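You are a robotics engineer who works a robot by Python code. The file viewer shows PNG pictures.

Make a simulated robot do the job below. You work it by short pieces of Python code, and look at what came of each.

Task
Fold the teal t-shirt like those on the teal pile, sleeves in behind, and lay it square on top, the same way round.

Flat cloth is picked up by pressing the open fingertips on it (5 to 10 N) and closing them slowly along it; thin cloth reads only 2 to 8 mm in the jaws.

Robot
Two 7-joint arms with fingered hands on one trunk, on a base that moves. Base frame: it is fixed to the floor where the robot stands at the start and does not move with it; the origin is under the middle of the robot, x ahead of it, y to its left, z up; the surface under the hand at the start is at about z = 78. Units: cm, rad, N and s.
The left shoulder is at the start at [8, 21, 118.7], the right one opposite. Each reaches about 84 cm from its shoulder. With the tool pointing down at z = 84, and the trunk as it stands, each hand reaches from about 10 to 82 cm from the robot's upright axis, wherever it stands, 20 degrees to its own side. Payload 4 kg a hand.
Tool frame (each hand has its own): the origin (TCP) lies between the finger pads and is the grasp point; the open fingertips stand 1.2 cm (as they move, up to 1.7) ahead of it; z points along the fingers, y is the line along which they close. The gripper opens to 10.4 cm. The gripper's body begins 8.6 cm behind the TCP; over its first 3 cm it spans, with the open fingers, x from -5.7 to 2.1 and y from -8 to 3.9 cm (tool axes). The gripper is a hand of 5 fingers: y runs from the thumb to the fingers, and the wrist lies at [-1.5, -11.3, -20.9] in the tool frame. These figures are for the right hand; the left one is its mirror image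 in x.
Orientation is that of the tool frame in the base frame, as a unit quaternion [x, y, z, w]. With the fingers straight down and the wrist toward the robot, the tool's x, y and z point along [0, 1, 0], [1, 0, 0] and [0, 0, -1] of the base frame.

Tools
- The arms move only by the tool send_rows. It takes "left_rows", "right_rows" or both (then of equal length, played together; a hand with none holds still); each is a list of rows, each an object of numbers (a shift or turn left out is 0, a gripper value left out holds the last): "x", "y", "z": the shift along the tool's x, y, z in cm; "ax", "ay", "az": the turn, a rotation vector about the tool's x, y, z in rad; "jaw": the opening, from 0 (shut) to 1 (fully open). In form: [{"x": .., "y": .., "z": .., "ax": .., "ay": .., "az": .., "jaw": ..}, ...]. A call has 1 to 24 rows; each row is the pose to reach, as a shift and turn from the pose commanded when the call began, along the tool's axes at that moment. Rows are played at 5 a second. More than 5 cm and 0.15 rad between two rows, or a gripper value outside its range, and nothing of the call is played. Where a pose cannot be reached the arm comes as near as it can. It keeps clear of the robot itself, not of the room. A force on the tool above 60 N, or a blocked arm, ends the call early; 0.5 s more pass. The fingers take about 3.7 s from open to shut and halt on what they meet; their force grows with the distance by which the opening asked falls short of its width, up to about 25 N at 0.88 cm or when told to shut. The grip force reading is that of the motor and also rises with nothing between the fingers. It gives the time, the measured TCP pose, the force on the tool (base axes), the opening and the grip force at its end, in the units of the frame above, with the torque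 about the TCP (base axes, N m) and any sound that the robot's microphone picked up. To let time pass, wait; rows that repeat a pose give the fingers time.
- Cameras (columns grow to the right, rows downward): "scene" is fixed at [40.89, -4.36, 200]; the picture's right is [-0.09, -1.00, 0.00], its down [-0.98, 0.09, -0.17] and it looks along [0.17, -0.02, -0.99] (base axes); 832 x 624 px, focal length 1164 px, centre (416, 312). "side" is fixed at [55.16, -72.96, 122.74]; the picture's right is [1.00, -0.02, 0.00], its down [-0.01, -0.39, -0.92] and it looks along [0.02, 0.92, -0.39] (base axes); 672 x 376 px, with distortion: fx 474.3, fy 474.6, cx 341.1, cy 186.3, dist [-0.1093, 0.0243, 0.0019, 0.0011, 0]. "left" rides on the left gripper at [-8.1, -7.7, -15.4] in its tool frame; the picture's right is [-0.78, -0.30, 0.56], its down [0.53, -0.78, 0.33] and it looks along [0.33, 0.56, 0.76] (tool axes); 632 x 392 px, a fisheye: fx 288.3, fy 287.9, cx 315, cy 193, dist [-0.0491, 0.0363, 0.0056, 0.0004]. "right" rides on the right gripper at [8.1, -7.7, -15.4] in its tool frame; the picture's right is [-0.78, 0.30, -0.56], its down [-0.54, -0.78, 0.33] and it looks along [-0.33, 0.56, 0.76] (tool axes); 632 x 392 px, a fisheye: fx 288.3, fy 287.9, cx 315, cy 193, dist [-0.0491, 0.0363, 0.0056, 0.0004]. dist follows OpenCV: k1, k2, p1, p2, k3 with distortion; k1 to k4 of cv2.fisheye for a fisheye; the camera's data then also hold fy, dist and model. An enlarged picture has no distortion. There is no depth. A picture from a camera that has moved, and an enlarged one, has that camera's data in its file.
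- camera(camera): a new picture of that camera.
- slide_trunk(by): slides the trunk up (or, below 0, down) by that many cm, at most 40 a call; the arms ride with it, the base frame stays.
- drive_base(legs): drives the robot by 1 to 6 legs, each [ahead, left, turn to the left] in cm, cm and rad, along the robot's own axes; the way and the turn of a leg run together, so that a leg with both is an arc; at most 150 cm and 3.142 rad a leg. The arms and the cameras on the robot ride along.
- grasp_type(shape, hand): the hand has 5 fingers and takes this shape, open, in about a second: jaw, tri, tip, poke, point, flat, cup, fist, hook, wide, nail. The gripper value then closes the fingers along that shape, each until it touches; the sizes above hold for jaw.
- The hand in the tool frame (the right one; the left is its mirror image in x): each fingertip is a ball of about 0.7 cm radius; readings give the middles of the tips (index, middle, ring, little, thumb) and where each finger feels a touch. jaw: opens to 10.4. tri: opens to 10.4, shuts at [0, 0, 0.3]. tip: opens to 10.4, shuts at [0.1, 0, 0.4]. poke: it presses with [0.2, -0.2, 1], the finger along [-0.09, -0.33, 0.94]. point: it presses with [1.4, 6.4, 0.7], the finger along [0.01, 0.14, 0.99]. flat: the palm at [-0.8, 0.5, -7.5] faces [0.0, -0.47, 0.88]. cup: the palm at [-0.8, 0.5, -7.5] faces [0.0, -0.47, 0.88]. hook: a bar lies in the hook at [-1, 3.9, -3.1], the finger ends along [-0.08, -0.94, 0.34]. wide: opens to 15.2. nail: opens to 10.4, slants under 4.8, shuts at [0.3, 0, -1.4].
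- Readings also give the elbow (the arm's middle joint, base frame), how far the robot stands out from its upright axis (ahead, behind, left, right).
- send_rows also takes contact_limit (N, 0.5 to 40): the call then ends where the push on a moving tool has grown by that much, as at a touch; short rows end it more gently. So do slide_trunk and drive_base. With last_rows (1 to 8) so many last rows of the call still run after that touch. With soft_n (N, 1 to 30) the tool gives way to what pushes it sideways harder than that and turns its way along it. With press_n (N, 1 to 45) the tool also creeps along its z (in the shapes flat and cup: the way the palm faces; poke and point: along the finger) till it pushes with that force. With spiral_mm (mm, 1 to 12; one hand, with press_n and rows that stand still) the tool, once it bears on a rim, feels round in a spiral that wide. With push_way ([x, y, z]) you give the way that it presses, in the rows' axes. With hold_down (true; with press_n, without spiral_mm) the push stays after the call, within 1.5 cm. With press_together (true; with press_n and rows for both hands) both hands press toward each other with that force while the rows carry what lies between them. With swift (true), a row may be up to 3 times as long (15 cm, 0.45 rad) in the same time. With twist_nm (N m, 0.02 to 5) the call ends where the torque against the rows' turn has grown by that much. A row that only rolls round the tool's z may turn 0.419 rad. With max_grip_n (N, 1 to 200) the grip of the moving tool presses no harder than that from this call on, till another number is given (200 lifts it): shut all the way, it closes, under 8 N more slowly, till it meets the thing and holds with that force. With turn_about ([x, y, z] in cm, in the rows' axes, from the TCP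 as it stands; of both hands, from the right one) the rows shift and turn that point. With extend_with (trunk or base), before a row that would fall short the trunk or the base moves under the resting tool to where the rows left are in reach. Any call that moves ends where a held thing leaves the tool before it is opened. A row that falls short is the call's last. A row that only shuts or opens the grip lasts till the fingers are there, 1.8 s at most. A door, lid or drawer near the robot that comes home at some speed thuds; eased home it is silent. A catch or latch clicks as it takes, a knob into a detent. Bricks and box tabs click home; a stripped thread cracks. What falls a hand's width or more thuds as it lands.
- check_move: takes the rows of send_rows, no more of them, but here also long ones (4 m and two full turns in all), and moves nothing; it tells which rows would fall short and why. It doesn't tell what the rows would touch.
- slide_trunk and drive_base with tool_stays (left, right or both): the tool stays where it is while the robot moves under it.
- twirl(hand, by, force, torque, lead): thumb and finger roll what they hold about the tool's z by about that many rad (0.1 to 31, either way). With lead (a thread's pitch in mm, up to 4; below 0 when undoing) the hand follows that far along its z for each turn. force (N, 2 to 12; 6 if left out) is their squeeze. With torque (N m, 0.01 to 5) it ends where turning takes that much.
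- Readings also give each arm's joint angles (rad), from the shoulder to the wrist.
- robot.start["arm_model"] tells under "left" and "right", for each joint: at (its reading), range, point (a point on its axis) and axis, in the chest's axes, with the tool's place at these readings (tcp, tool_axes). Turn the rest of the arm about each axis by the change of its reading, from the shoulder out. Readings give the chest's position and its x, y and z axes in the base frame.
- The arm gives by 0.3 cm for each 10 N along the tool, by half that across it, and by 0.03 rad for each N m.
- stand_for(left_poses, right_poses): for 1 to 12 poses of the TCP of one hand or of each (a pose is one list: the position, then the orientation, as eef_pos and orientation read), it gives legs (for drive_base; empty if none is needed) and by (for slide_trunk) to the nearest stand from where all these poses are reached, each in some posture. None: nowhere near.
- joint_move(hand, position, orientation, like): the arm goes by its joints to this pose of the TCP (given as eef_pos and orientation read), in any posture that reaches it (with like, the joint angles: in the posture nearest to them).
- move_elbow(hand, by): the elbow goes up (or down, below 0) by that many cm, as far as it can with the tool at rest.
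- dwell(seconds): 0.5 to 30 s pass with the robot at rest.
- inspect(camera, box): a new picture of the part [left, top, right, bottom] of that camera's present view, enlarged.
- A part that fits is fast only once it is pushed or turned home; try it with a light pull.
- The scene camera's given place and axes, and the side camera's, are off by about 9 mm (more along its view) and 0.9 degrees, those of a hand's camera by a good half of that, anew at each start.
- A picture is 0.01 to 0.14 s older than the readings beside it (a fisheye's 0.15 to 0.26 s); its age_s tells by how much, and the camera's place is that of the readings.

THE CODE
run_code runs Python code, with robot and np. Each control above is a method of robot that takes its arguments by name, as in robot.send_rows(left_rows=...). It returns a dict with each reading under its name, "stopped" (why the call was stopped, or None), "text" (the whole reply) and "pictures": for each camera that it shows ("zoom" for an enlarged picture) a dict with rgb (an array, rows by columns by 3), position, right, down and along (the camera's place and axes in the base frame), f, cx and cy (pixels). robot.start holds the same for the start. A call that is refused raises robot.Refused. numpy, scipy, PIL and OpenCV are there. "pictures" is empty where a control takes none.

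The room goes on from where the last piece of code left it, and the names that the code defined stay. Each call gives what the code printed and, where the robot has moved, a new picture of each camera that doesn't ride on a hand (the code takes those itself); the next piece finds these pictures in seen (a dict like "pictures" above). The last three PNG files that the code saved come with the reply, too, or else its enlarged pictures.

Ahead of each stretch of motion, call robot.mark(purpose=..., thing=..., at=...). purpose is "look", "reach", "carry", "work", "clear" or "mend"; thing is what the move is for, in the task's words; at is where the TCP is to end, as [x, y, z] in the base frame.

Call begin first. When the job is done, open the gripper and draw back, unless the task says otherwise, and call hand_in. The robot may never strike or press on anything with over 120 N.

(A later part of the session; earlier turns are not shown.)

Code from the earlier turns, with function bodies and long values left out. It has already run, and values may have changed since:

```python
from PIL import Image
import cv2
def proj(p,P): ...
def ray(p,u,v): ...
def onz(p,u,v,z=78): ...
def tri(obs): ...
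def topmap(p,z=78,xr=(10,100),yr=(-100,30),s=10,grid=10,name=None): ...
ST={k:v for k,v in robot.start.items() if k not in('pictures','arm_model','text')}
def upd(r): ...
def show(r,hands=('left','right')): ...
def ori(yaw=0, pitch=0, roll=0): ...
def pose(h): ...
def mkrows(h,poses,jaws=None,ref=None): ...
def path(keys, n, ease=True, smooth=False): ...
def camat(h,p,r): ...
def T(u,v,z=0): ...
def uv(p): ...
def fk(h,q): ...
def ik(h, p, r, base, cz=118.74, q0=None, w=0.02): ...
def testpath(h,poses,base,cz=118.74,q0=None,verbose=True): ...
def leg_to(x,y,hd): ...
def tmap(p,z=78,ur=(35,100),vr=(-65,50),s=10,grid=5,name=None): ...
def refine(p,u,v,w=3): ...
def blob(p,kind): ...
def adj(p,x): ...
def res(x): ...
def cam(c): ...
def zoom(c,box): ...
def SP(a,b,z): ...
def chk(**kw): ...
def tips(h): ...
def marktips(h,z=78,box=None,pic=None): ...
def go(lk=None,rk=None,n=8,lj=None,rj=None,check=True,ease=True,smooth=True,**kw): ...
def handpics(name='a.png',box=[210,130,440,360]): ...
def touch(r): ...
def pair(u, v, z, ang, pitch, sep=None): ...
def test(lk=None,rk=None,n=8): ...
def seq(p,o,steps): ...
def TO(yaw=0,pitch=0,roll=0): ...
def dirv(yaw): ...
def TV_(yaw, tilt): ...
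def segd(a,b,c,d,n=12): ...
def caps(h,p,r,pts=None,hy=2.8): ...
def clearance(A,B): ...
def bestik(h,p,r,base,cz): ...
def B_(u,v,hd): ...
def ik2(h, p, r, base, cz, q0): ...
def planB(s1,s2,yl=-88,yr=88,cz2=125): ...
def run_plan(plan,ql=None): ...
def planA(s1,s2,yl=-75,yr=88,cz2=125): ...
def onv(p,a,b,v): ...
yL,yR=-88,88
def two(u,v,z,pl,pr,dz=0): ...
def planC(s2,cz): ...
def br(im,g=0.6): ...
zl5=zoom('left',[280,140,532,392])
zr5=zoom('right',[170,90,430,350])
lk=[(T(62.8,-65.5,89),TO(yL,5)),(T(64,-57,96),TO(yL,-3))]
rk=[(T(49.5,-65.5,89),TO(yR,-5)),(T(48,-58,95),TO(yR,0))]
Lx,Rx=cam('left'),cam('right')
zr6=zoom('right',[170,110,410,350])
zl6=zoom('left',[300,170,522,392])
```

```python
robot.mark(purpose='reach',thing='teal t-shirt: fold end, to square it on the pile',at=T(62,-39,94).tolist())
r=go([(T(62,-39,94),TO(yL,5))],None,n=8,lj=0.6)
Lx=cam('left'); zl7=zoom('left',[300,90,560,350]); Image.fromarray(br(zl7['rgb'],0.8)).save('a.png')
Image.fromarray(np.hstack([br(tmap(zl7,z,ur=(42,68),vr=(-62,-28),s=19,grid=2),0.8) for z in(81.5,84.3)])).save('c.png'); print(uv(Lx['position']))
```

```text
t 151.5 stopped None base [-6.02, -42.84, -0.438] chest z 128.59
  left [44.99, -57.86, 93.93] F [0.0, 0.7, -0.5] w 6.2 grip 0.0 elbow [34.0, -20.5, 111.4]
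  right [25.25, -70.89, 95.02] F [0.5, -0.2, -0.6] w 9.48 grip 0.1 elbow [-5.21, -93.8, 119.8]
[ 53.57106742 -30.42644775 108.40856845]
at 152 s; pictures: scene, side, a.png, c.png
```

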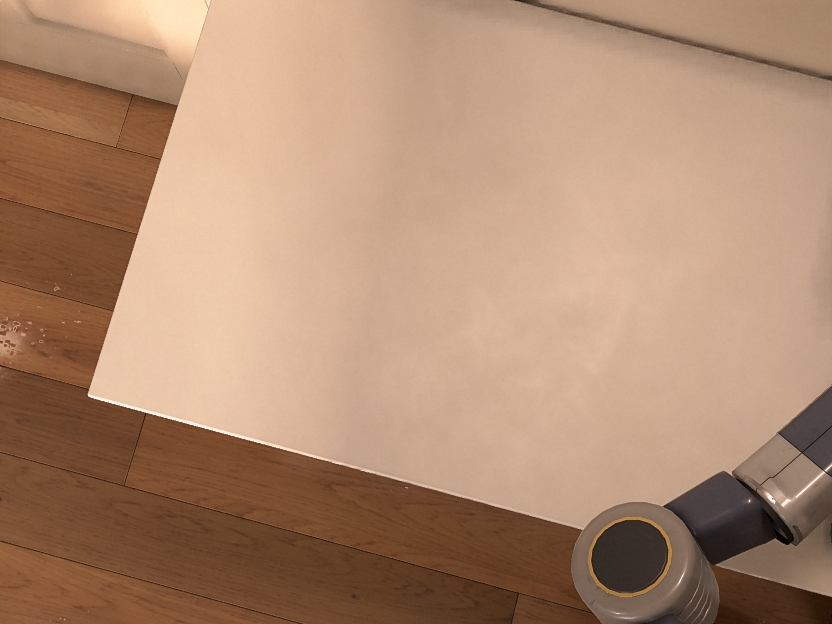

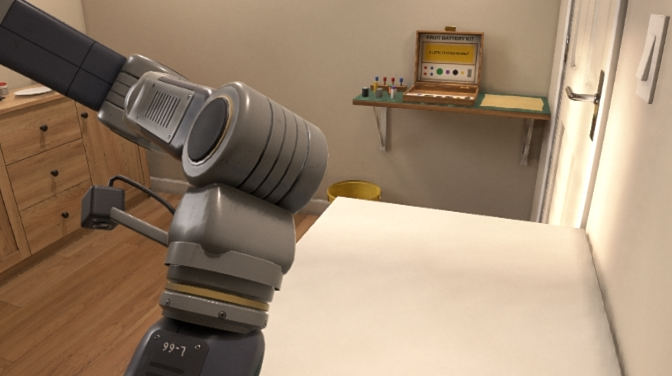

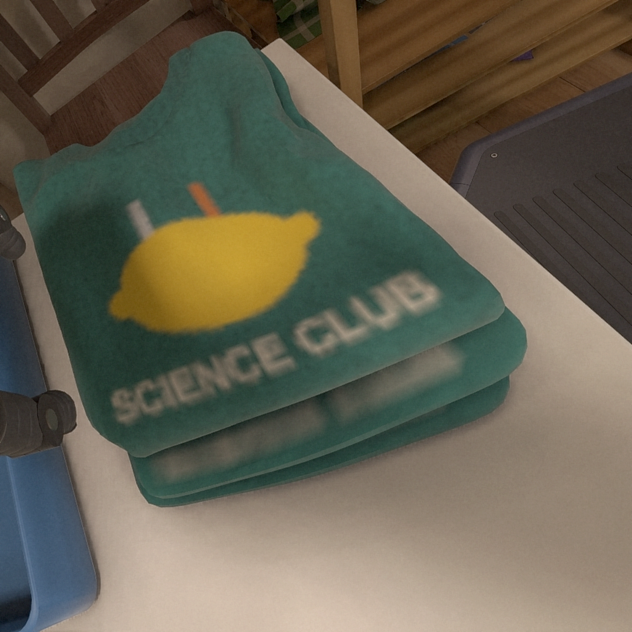

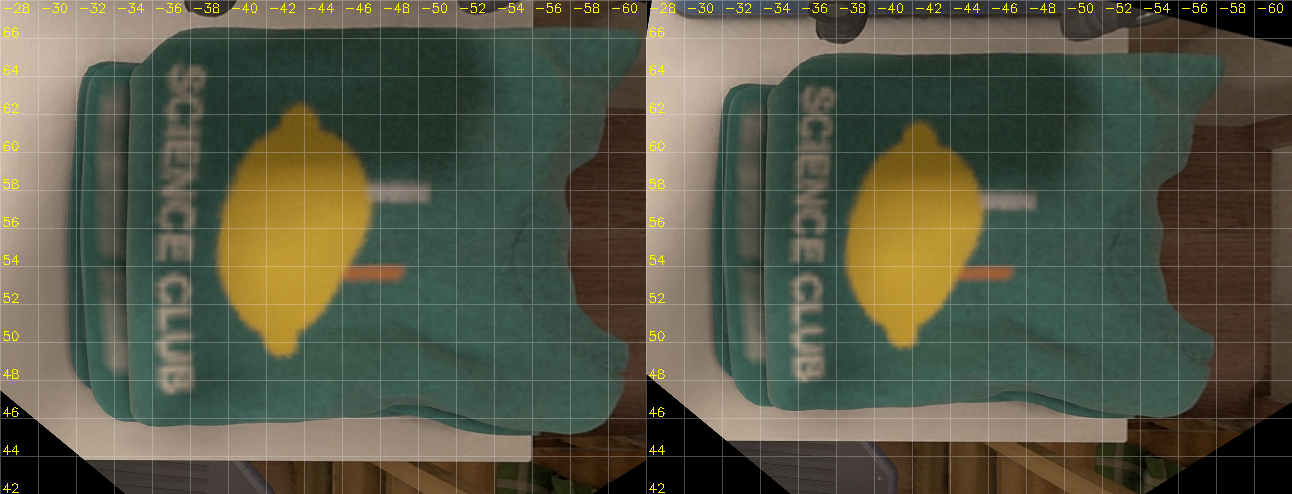

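```python
o=TO(-90,-4); off=o.apply([0.25,3.8,0.42]); print(uv(off))
pt=T(55.6,-38.4,85.0)-off
robot.mark(purpose='work',thing='teal t-shirt: square it on the pile',at=(pt+T(0,2.1,-0.8)).tolist())
r=go([(pt+T(1.5,0,4),TO(-89,0)),(pt,o)],None,n=9)
F0=np.array(r['left_wrist_force'])
r=upd(robot.send_rows(left_rows=[{}]*8,press_n=2.5)); show(r); print(r.get('left_mean force'),[uv(t).round(1).tolist() for t in tips('left')])
zl8=zoom('left',[260,60,592,392]); Image.fromarray(br(zl8['rgb'],0.8)).save('a.png')
zr8=zoom('right',[170,60,430,320]); Image.fromarray(zr8['rgb']).save('b.png')
```

```text
[ 0.25       -3.76144567 -0.6840515 ]
t 153.8 stopped None base [-6.02, -42.84, -0.438] chest z 128.54
  left [40.16, -51.5, 85.65] F [1.1, 0.5, 0.6] w 6.2 grip 0.0 elbow [29.5, -16.6, 108.1]
  right [25.26, -70.9, 95.01] F [0.5, -0.2, -0.7] w 9.48 grip 0.0 elbow [-5.2, -93.8, 119.7]
t 155.7 stopped None base [-6.02, -42.84, -0.438] chest z 128.53
  left [40.15, -51.49, 85.09] F [2.0, 0.1, 1.1] w 6.2 grip 0.0 elbow [29.4, -16.7, 107.8]
  right [25.25, -70.89, 95.02] F [0.5, -0.3, -0.7] w 9.48 grip 0.1 elbow [-5.2, -93.8, 119.7]
[1.21, 0.35, 0.54] [[54.8, -38.4, 84.5], [56.5, -38.5, 84.5], [58.0, -38.5, 85.0], [59.6, -38.8, 86.0], [55.4, -30.7, 85.0]]
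at 156 s; pictures: scene, side, a.png, b.png
```

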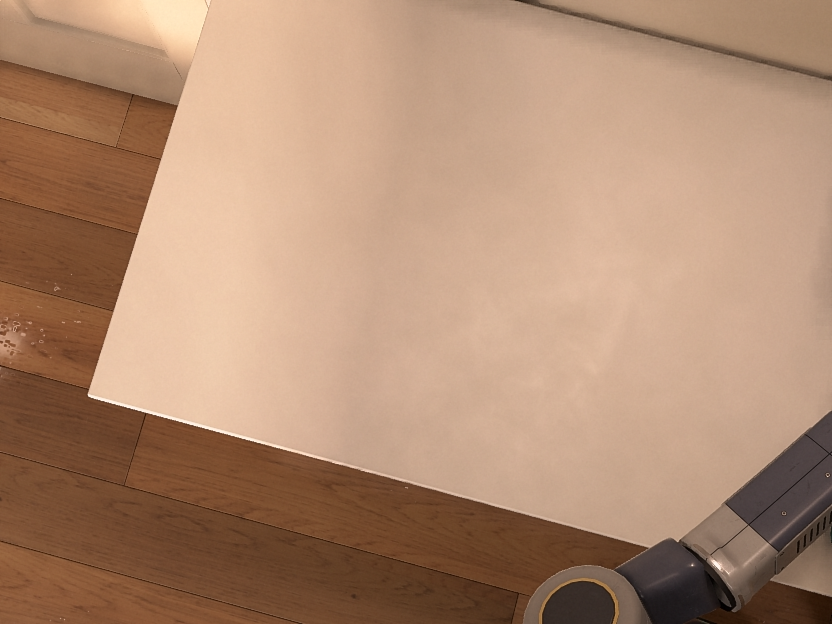

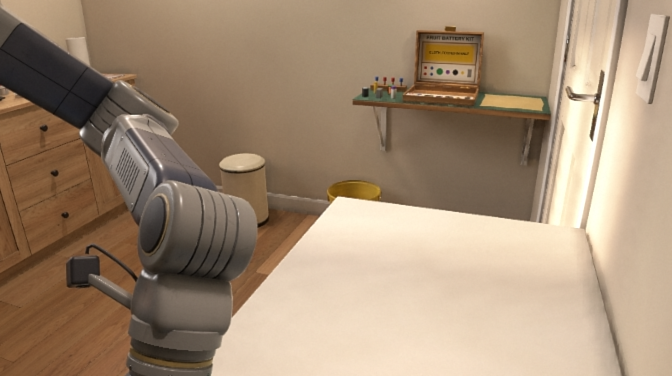

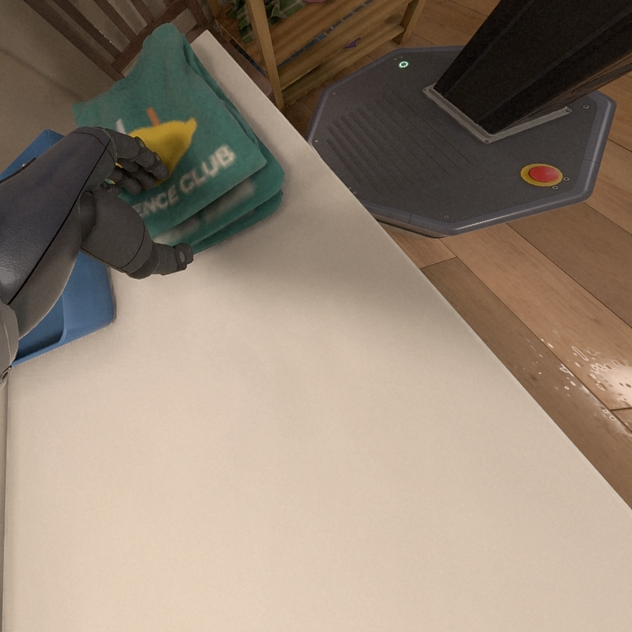

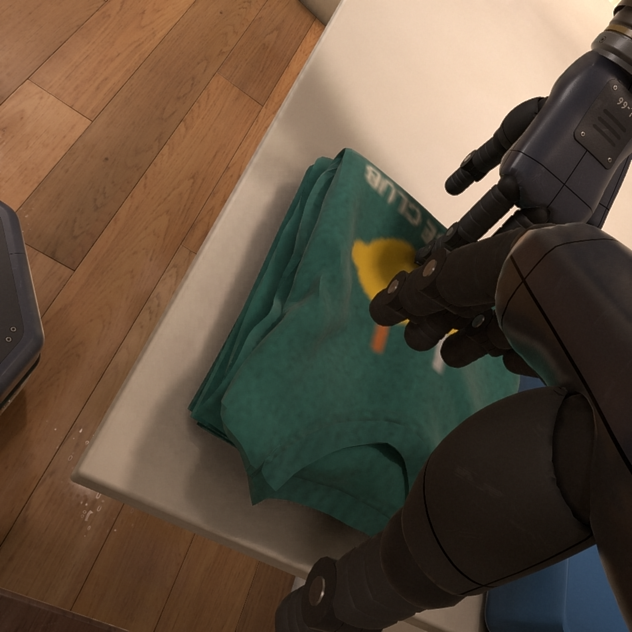

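```python
r=upd(robot.send_rows(left_rows=[{}]*8,press_n=3)); show(r,['left']); print([uv(t).round(1).tolist() for t in tips('left')])
A_=zoom('right',[190,100,370,330]); Al=zoom('left',[290,90,470,270])
p,o=pose('left')
r=go([(p+T(0,1.1,0),o)],None,n=5)
B2=zoom('right',[190,100,370,330]); Bl=zoom('left',[290,90,470,270])
Image.fromarray(np.hstack([A_['rgb'],B2['rgb']])).save('a.png')
Image.fromarray(np.hstack([br(tmap(q,82.5,ur=(42,60),vr=(-46,-28),s=32,grid=1),0.8) for q in(Al,Bl)])).save('b.png')
```

```text
t 157.6 stopped None base [-6.02, -42.84, -0.438] chest z 128.54
  left [40.11, -51.45, 84.84] F [2.5, 0.3, 1.1] w 6.24 grip 0.1 elbow [29.2, -16.7, 107.7]
[[54.7, -38.4, 84.2], [56.4, -38.4, 84.2], [57.9, -38.5, 84.7], [59.5, -38.8, 85.8], [55.3, -30.7, 84.8]]
t 159.1 stopped None base [-6.02, -42.84, -0.438] chest z 128.53
  left [40.52, -50.46, 84.86] F [2.4, 1.0, -0.4] w 6.24 grip 0.1 elbow [28.9, -16.2, 107.7]
  right [25.25, -70.89, 95.02] F [0.5, -0.4, -0.6] w 9.48 grip 0.1 elbow [-5.2, -93.8, 119.7]
at 159 s; pictures: scene, side, a.png, b.png
```

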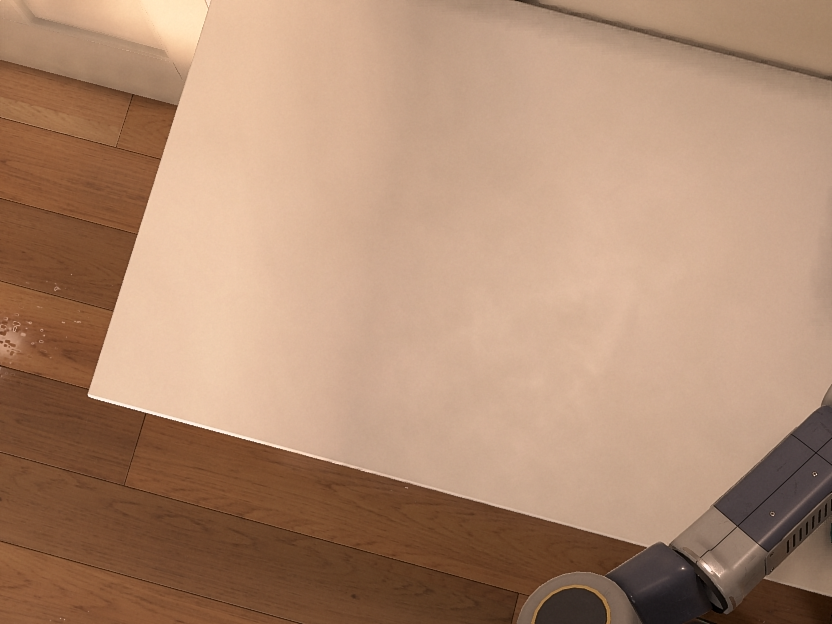

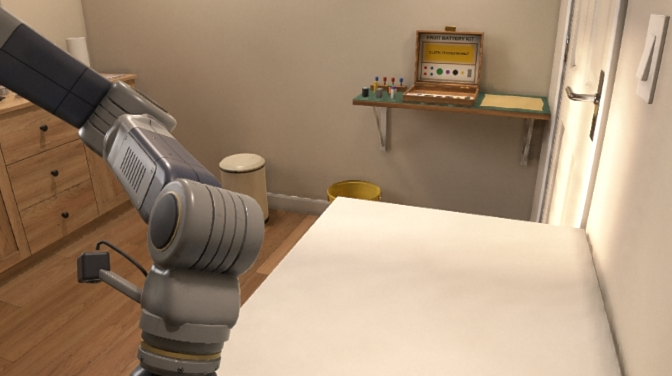

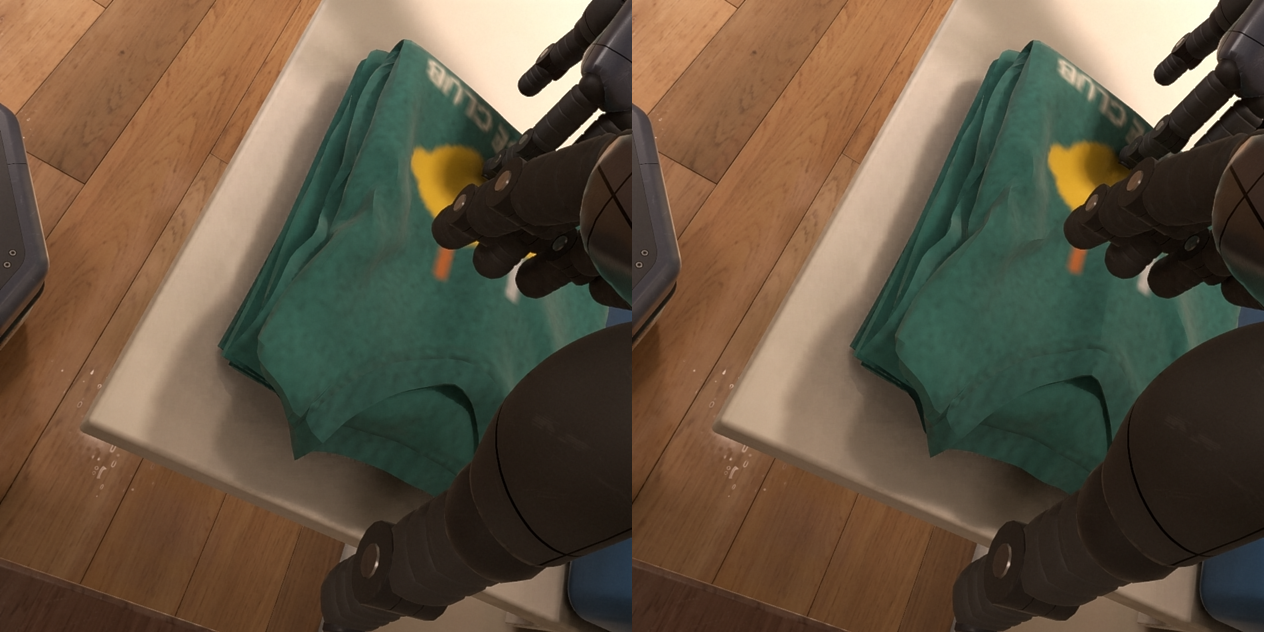

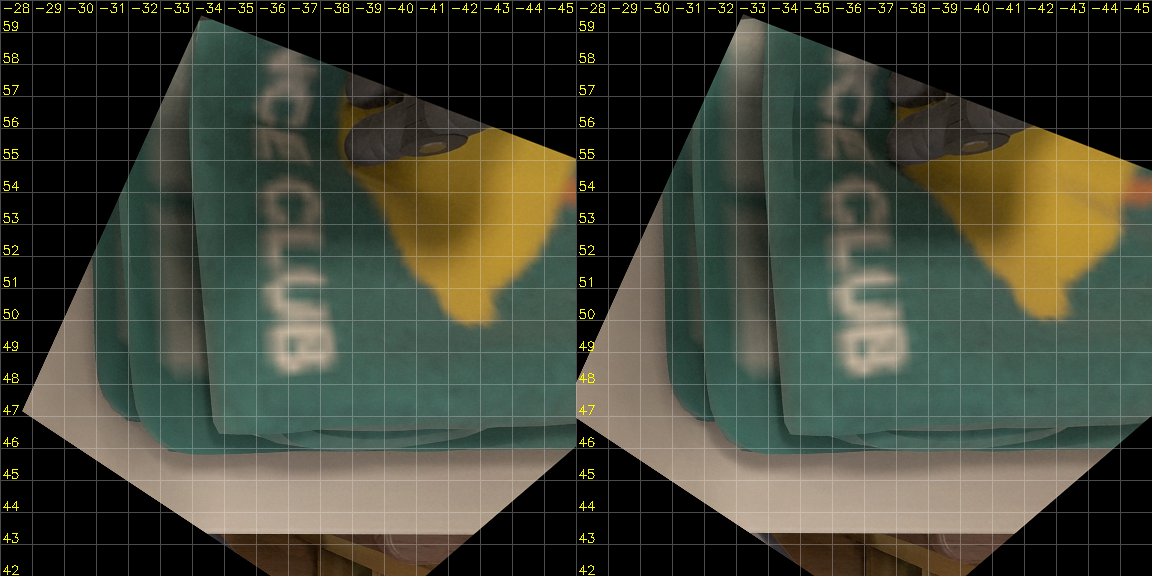

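```python
oL=TO(-90,-4); offL=oL.apply([0.25,3.8,0.42]); ptL=T(63.0,-38.3,85.3)-offL
oR=TO(88,-10); offR=oR.apply([-0.25,3.8,0.42]); ptR=T(48.5,-38.3,85.3)-offR
print(uv(ptL),uv(ptR),clearance(caps('left',ptL,oL,hy=3.8),caps('right',ptR,oR,hy=3.8)))
robot.mark(purpose='work',thing='teal t-shirt: square it on the pile',at=ptL.tolist())
p,o=pose('left')
r=go([(p+T(0.3,0,2.6),oL),(ptL+T(-1,0,2),oL),(ptL,oL)],[(ptR+T(0,-6,6),TO(88,-7)),(ptR+T(0,-1,2.5),oR),(ptR,oR)],n=12,rj=0.6)
r=upd(robot.send_rows(left_rows=[{}]*12,right_rows=[{}]*12,press_n=5)); show(r)
print([uv(t).round(1).tolist() for t in tips('left')],[uv(t).round(1).tolist() for t in tips('right')])
Lx,Rx=cam('left'),cam('right'); Image.fromarray(br(np.vstack([Lx['rgb'],Rx['rgb']]),0.8)).save('a.png')
```

```text
[ 62.75       -34.53855433  85.9840515 ] [ 48.12209427 -41.95837709  86.37348233] (np.float64(6.1), 'palm1', 'lit2')
t 163.4 stopped None base [-6.02, -42.84, -0.438] chest z 128.55
  left [47.19, -53.93, 85.96] F [0.3, 0.3, -0.4] w 6.24 grip 0.1 elbow [33.5, -21.3, 110.49]
  right [30.89, -55.85, 86.46] F [1.9, 0.6, -0.6] w 6.4 grip 0.0 elbow [11.1, -85.9, 117.6]
t 166.2 stopped None base [-6.02, -42.84, -0.438] chest z 128.56
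  left [47.21, -53.83, 84.22] F [2.8, 1.6, 5.7] w 6.22 grip 0.0 elbow [33.0, -21.6, 109.8]
  right [30.72, -56.01, 84.97] F [2.4, 1.5, 1.3] w 6.4 grip 0.1 elbow [10.8, -85.7, 116.7]
[[62.2, -38.2, 83.6], [63.9, -38.2, 83.6], [65.4, -38.3, 84.1], [67.0, -38.6, 85.2], [62.8, -30.5, 84.1]] [[47.6, -38.4, 83.9], [49.2, -38.4, 83.9], [51.0, -38.4, 84.3], [52.5, -38.0, 85.3], [47.9, -46.0, 85.4]]
at 166 s; pictures: scene, side, a.png
```

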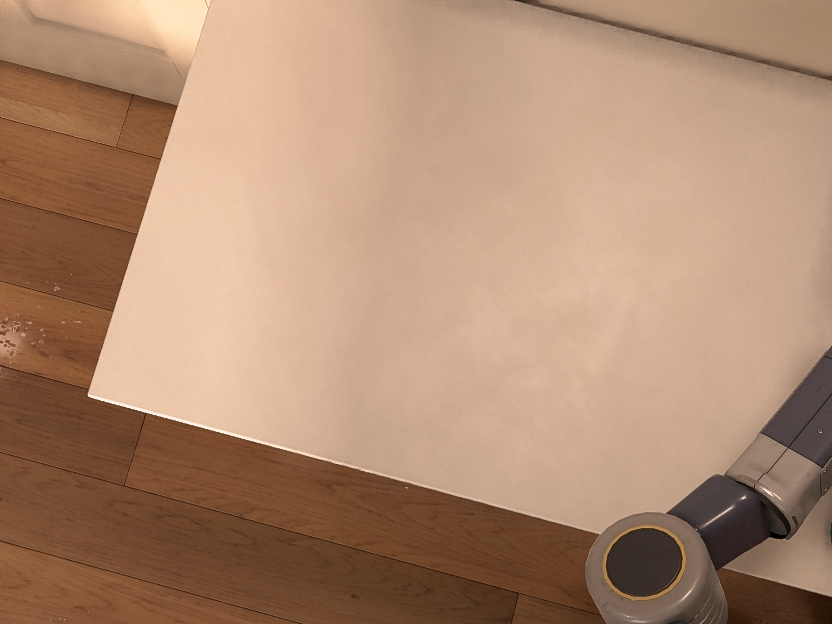

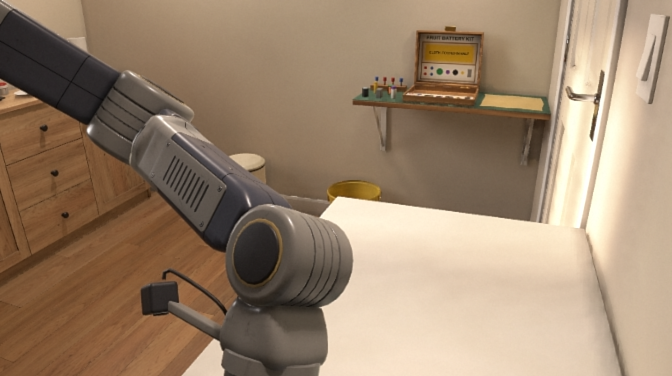

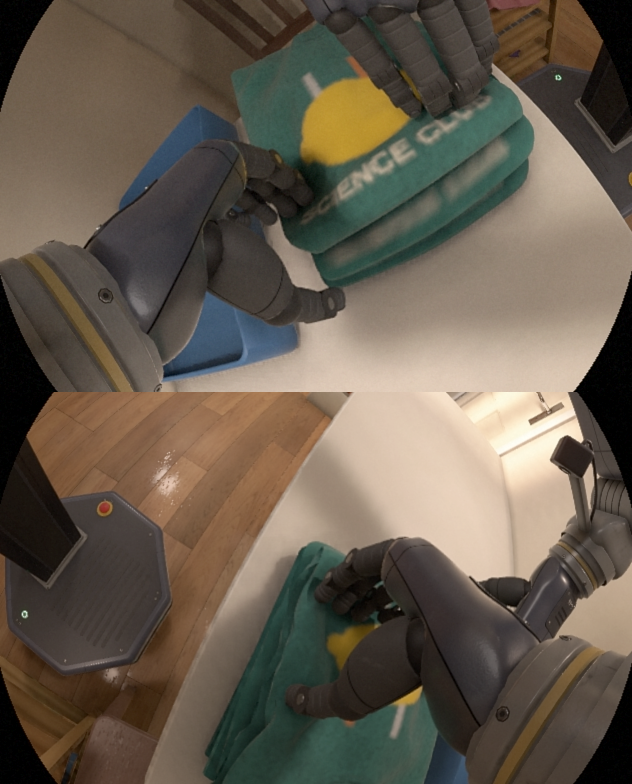

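```python
Al=zoom('left',[270,20,550,300]); Ar=zoom('right',[170,130,432,392])
pl,ol=pose('left'); pr,or_=pose('right')
r=go([(pl+T(0,0.1,-0.05),ol),(pl+T(0,1.2,-0.05),ol)],[(pr+T(0,0.1,-0.35),or_),(pr+T(0,1.2,-0.35),or_)],n=6)
Bl=zoom('left',[270,20,550,300]); Br=zoom('right',[170,130,432,392])
Image.fromarray(np.hstack([br(tmap(q,83,ur=(42,68),vr=(-50,-28),s=28,grid=1),0.8) for q in(Al,Bl)])).save('b.png')
Image.fromarray(np.hstack([br(tmap(q,83,ur=(42,58),vr=(-60,-28),s=19,grid=2),0.8) for q in(Ar,Br)])).save('a.png')
```

```text
t 167.8 stopped None base [-6.02, -42.84, -0.438] chest z 128.55
  left [47.53, -52.9, 84.23] F [0.4, -1.8, 3.8] w 6.32 grip 0.1 elbow [32.8, -21.1, 109.7]
  right [31.12, -55.02, 84.66] F [-0.6, -1.2, 1.8] w 6.4 grip 0.0 elbow [11.5, -84.9, 116.3]
at 168 s; pictures: scene, side, b.png, a.png
```

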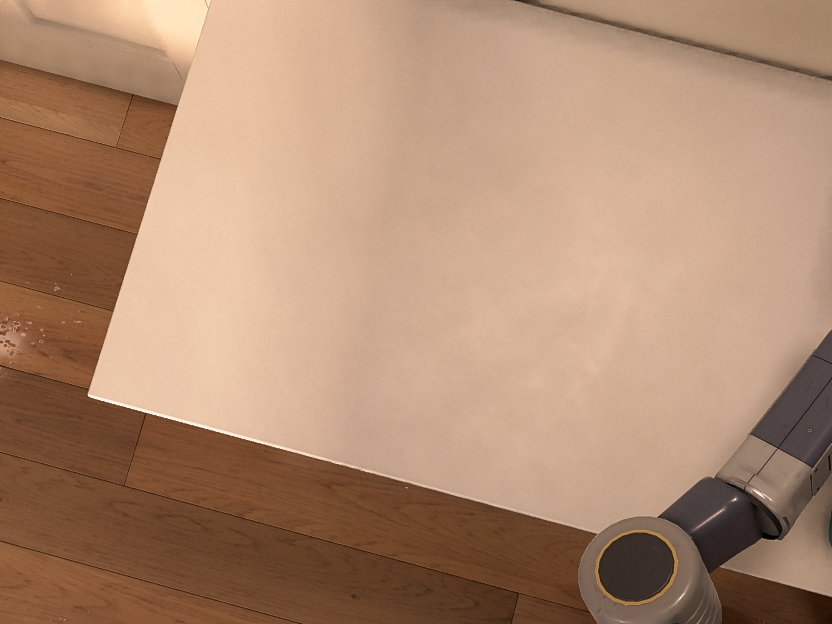

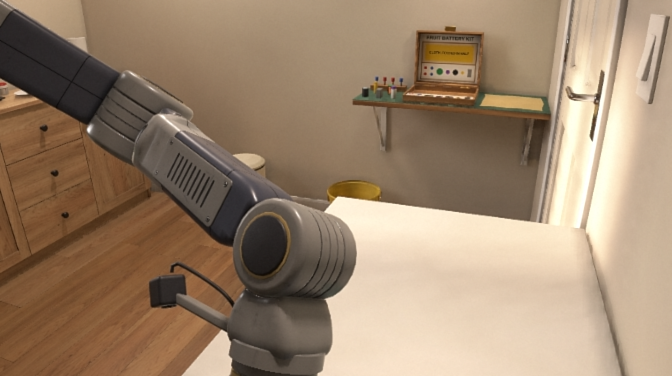

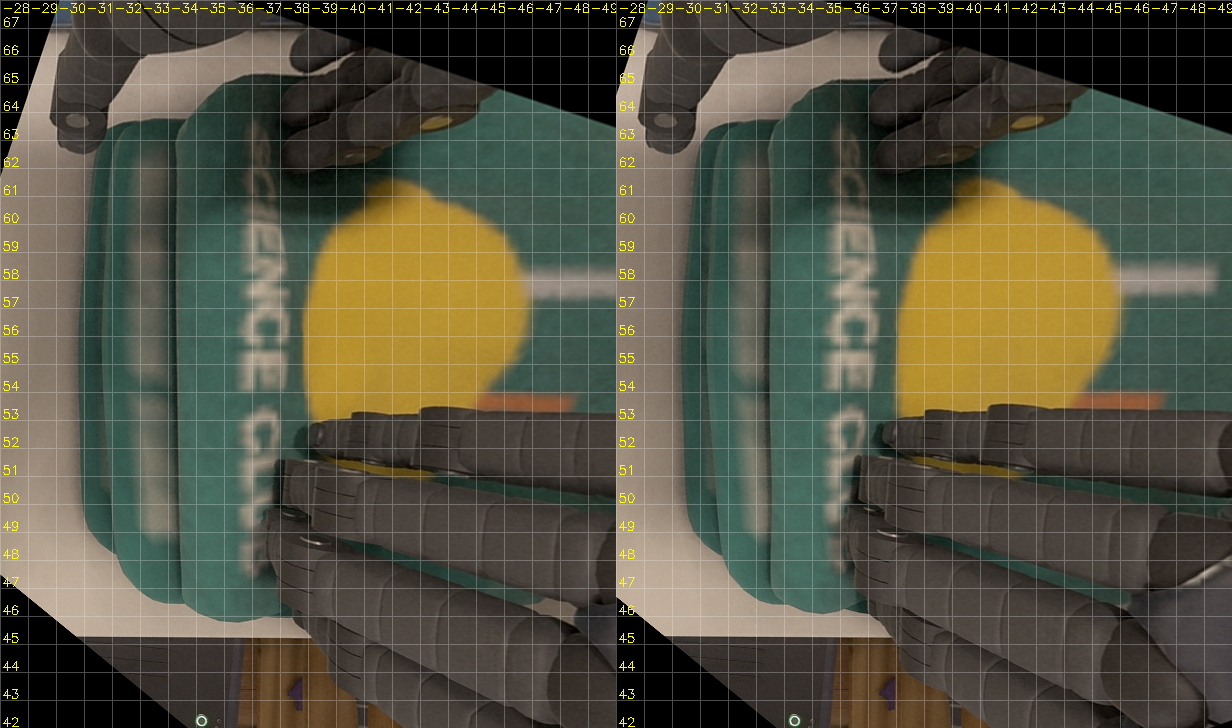

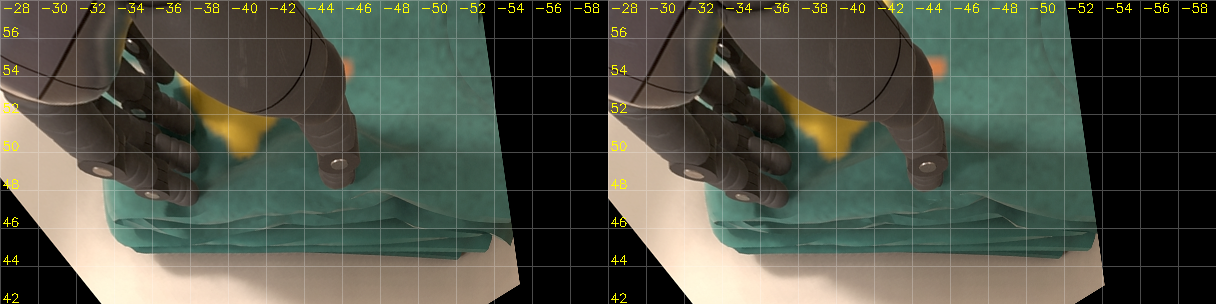

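```python
def prof(p,z,u,vr=(-36,-29)):
    vs=np.arange(vr[1],vr[0],-0.02); g=[]
    for du in np.linspace(-1,1,9):
        q=proj(p,np.array([T(u+du,v,z) for v in vs])).astype(np.float32)
        g.append(cv2.remap(p['rgb'],q[None,:,0],q[None,:,1],cv2.INTER_LINEAR)[0].astype(float))
    return vs,np.mean(g,0)
for nm,p in(('first view',zl7),('before',Al),('after',Bl)):
    out=[]
    for u in(51,56,61):
        vs,g=prof(p,79.0,u); red=g[:,0]/(g[:,1]+1); out.append(round(vs[np.argmax(red<0.85)],2))
    print(nm,'lowest edge',out,uv(p['position']).round(1))
ims=[np.hstack([br(tmap(q,z,ur=(44,66),vr=(-37,-30),s=30,grid=1),0.7) for q in(zl7,Al,Bl)]) for z in(81.2,83.6)]
Image.fromarray(np.hstack(ims)).save('a.png')
```

```text
first view lowest edge [np.float64(-31.76), np.float64(-31.68), np.float64(-32.06)] [ 53.6 -30.4 108.4]
before lowest edge [np.float64(-31.6), np.float64(-31.52), np.float64(-31.92)] [ 54.6 -27.8  99.9]
after lowest edge [np.float64(-31.32), np.float64(-31.18), np.float64(-31.58)] [ 54.6 -26.8  99.8]
at 168 s; pictures: a.png
```

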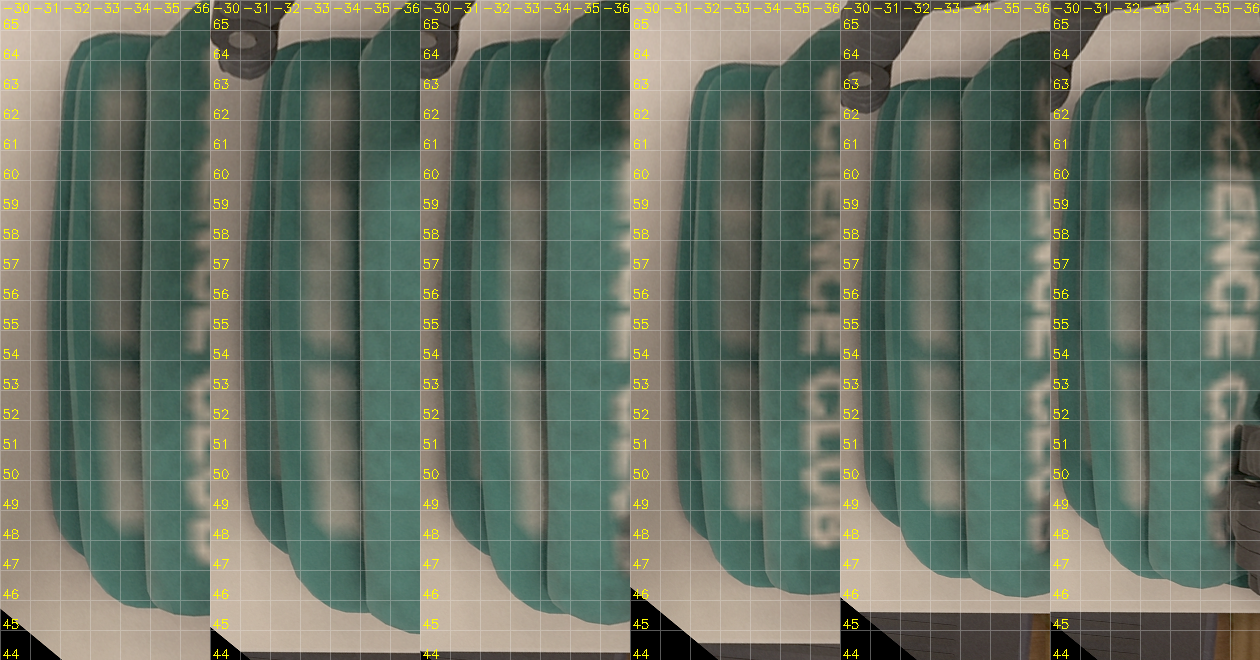

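```python
pl,ol=pose('left'); pr,or_=pose('right')
r=go([(pl+T(0,0.05,0.27),ol),(pl+T(0,1.35,0.27),ol)],[(pr+T(0,0.05,0.12),or_),(pr+T(0,1.35,0.12),or_)],n=7)
Cl=zoom('left',[270,20,550,300]); Cr=zoom('right',[170,130,432,392])
def lowedge(p):
    out=[]
    for u in(51,56,61):
        vs,g=prof(p,79.0,u,(-36,-28)); red=g[:,0]/(g[:,1]+1); out.append(round(float(vs[np.argmax(red<0.85)]),2))
    return out
print(lowedge(Bl),lowedge(Cl))
ims=[np.hstack([br(tmap(q,z,ur=(44,66),vr=(-39,-29),s=30,grid=1),0.7) for q in(Bl,Cl)]) for z in(81.2,83.6)]
Image.fromarray(np.hstack(ims)).save('a.png')
Image.fromarray(np.hstack([br(Cl['rgb'],.8),Cr['rgb']])).save('b.png')
```

```text
t 171.2 stopped None base [-6.02, -42.84, -0.438] chest z 128.55
  left [48.02, -51.46, 84.38] F [0.7, -2.0, 2.4] w 6.24 grip 0.1 elbow [32.6, -20.3, 109.7]
  right [31.68, -53.67, 84.65] F [-0.6, -0.2, -0.2] w 3.84 grip 0.4 elbow [12.4, -83.9, 116.2]
[-31.32, -31.18, -31.58] [-31.26, -31.12, -31.52]
at 172 s; pictures: scene, side, a.png, b.png
```

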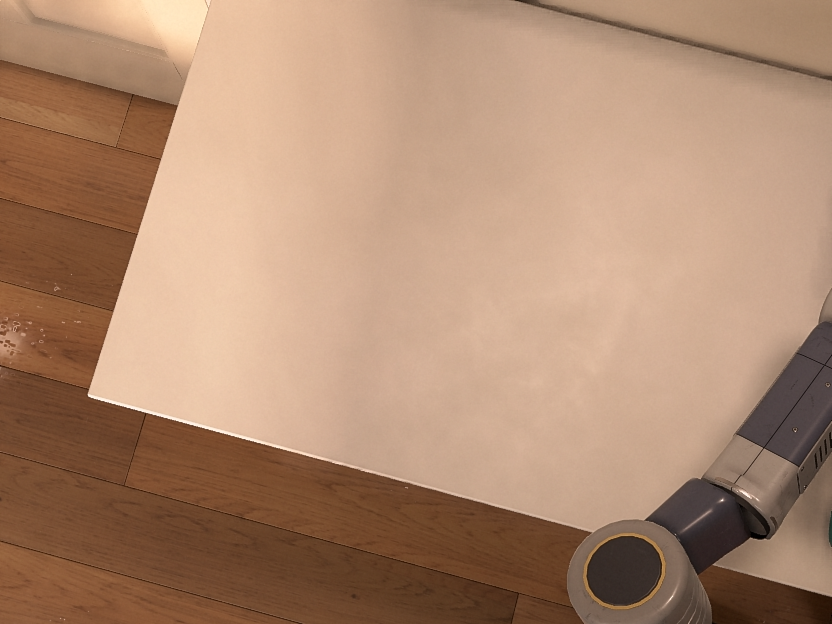

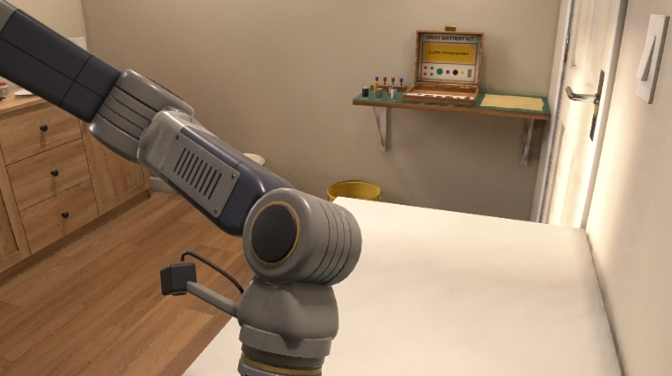

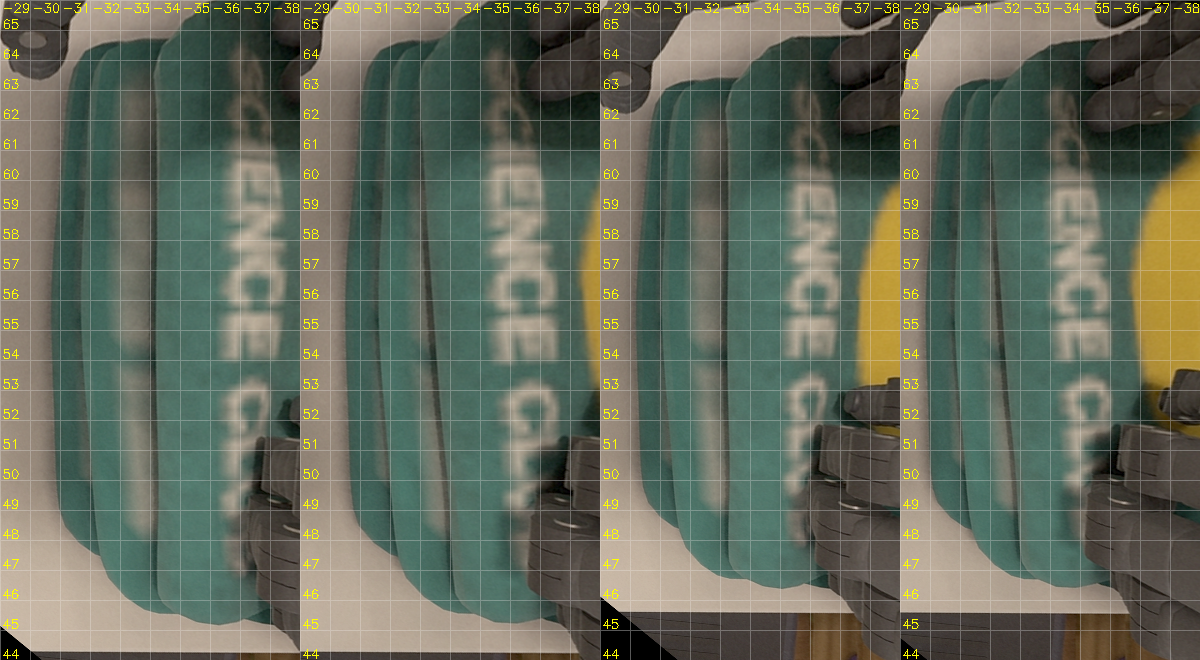

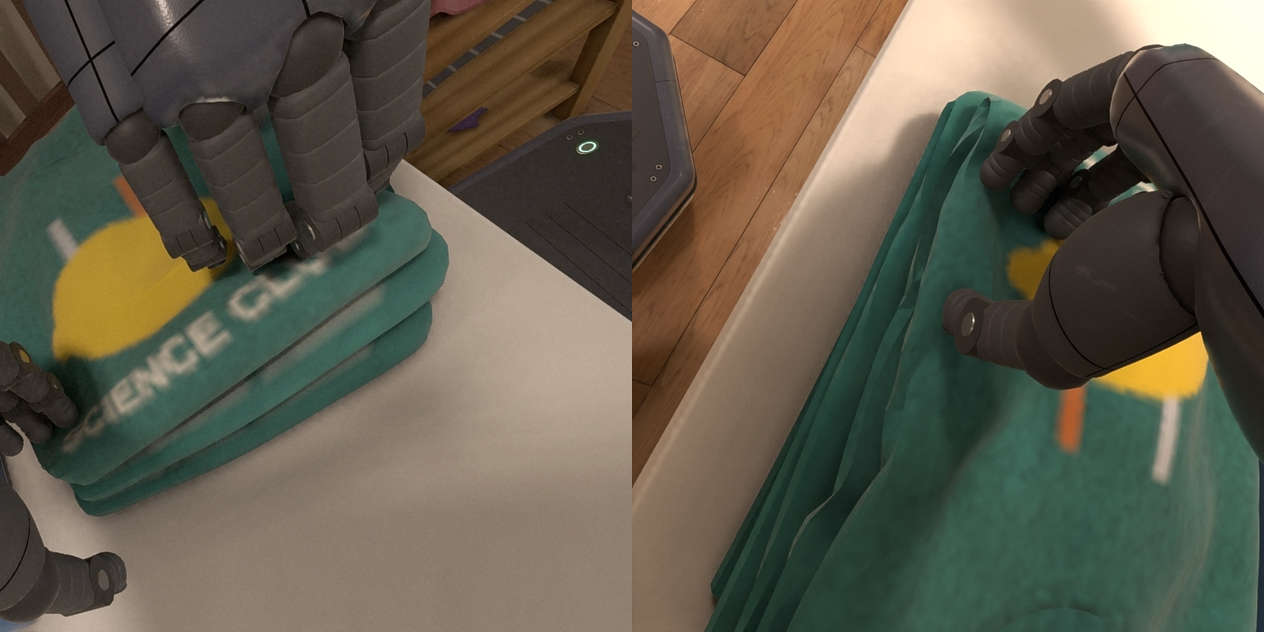

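```python
print(r['text'][-900:]); print([uv(t).round(1).tolist() for t in tips('right')])
pr,or_=pose('right'); jw=ST['right_gripper_width']/10.36
r=go(None,[(pr+T(0,0.9,-0.08),or_)],n=5,rj=[jw]*5)
Dl=zoom('left',[270,20,550,300]); Dr=zoom('right',[170,130,432,392])
print(lowedge(Dl),[uv(t).round(1).tolist() for t in tips('right')])
ims=[np.hstack([br(tmap(q,z,ur=(44,66),vr=(-39,-29),s=30,grid=1),0.7) for q in(Cl,Dl)]) for z in(81.2,83.6)]
Image.fromarray(np.hstack(ims)).save('a.png')
```

```text
3, 1.447, -1.196, -1.285]
left_elbow: [32.6, -20.3, 109.7]
right_eef_pos: [31.68, -53.67, 84.65]
right_orientation: [0.19, 0.978, -0.082, -0.02]
right_wrist_force: [-0.6, -0.2, -0.2]
right_torque: [-0.06, -0.05, -0.07]
right_gripper_width: 3.84
right_finger_force: 0.4
right_shape: jaw
right_fingertips: [[0.67, 2.67, 0.41], [-1.07, 2.56, 0.33], [-2.67, 2.1, -0.04], [-4.31, 2.32, -1.18], [0.1, -2.85, 0.36]]
right_joint angles: [0.244, 1.127, -1.85, 1.393, 1.382, -0.805, -0.463]
right_elbow: [12.4, -83.9, 116.2]
left joints allow a turn about the tool's z of: [1.047, -2.094]
right joints allow a turn about the tool's z of: [3.491, -2.269]
trunk travel left (down, up): [-66.0, 18.0]
robot x, y, heading: [-6.02, -42.84, -0.438]
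stands out: [59.0, 27.0, 44.0, 36.0]
chest position: [-5.61, -42.9, 128.55]
chest axes: [[0.9053, -0.4247, -0.0027], [0.4247, 0.9053, -0.0002], [0.0026, -0.0009, 1.0]]
[[47.5, -37.0, 83.8], [49.3, -37.2, 83.9], [50.9, -37.6, 84.3], [52.5, -37.3, 85.4], [47.9, -42.5, 84.8]]
t 175.6 stopped None base [-6.02, -42.84, -0.438] chest z 128.56
  left [48.09, -51.42, 84.35] F [0.1, -1.4, 2.9] w 6.32 grip 0.1 elbow [32.6, -20.3, 109.7]
  right [31.9, -52.8, 84.58] F [1.4, -2.2, 0.1] w 3.76 grip 0.1 elbow [12.9, -83.3, 116.0]
[-31.34, -31.22, -31.6] [[47.6, -36.2, 83.7], [49.2, -36.2, 83.8], [50.8, -36.2, 84.1], [52.4, -35.8, 85.2], [48.0, -41.4, 84.7]]
at 176 s; pictures: scene, side, a.png
```

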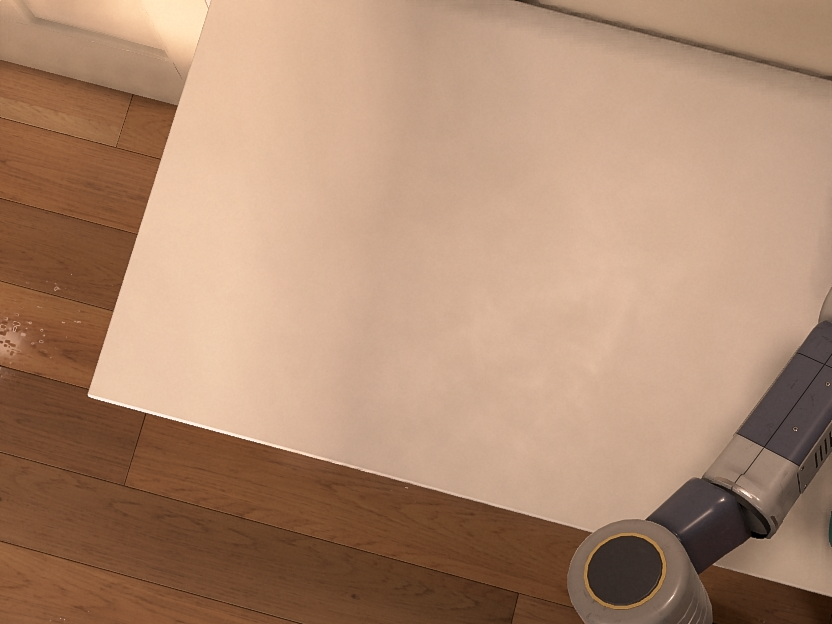

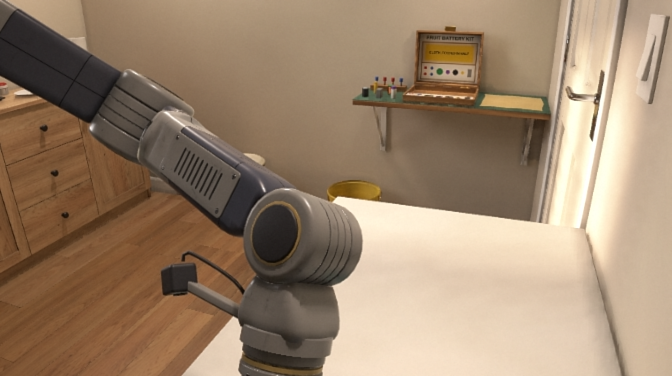

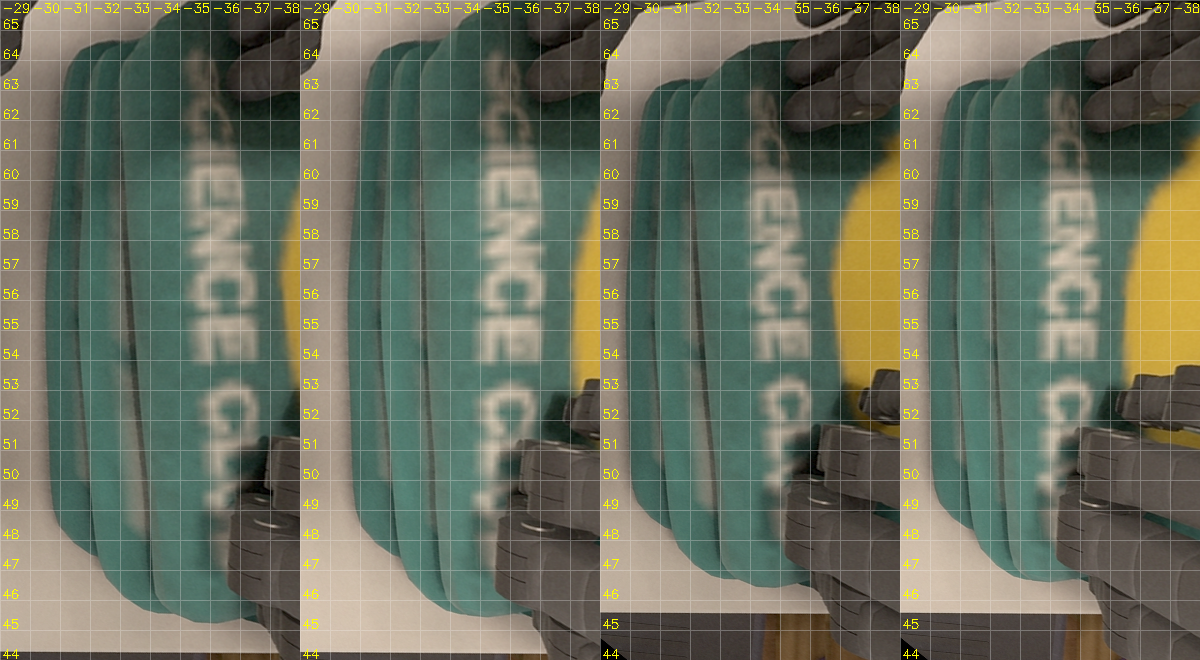

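```python
pl,ol=pose('left'); pr,or_=pose('right')
robot.mark(purpose='clear',thing='teal t-shirt on the pile',at=T(60,-40,106).tolist())
lk=[(pl+T(0,0,3),ol),(T(62,-35,96),TO(-88,0)),(T(60,-40,106),TO(-85,0))]
rk=[(pr+T(0,0,3),or_),(T(45,-47,95),TO(80,-4)),(T(40,-58,102),TO(70,0))]
n=13
r=go(lk,rk,n=n,lj=[None]*3+list(np.linspace(0.66,1,7))+[1]*3,rj=[None]*3+list(np.linspace(0.43,1,10)))
Lx,Rx=cam('left'),cam('right')
Image.fromarray(br(np.vstack([Lx['rgb'],Rx['rgb']]),0.85)).save('a.png')
cen=T(55.5,-44,83)
def around(c,pic,w): 
    q=proj(pic,cen); x0=int(np.clip(q[0]-w,0,632-2*w)); y0=int(np.clip(q[1]-w,0,392-2*w)); return zoom(c,[x0,y0,x0+2*w,y0+2*w])
zl9=around('left',Lx,90); zr9=around('right',Rx,90)
Image.fromarray(np.hstack([br(zl9['rgb'],0.8),zr9['rgb']])).save('b.png')
Image.fromarray(np.hstack([br(tmap(p,84,ur=(42,69),vr=(-61,-28),s=19,grid=2),0.8) for p in(zl9,zr9)])).save('c.png'); print(uv(Lx['position']),uv(Rx['position']))
```

```text
t 179.0 stopped None base [-6.02, -42.84, -0.438] chest z 128.55
  left [42.75, -58.2, 105.85] F [1.1, 2.1, -0.8] w 9.8 grip 0.0 elbow [37.2, -20.9, 116.9]
  right [17.81, -68.23, 101.99] F [2.1, 1.1, -0.2] w 10.36 grip 0.1 elbow [-13.5, -94.4, 124.7]
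[ 51.36204083 -33.36425684 121.17073062] [ 29.48433336 -62.16759494 117.83487442]
at 179 s; pictures: scene, side, a.png, b.png, c.png
```

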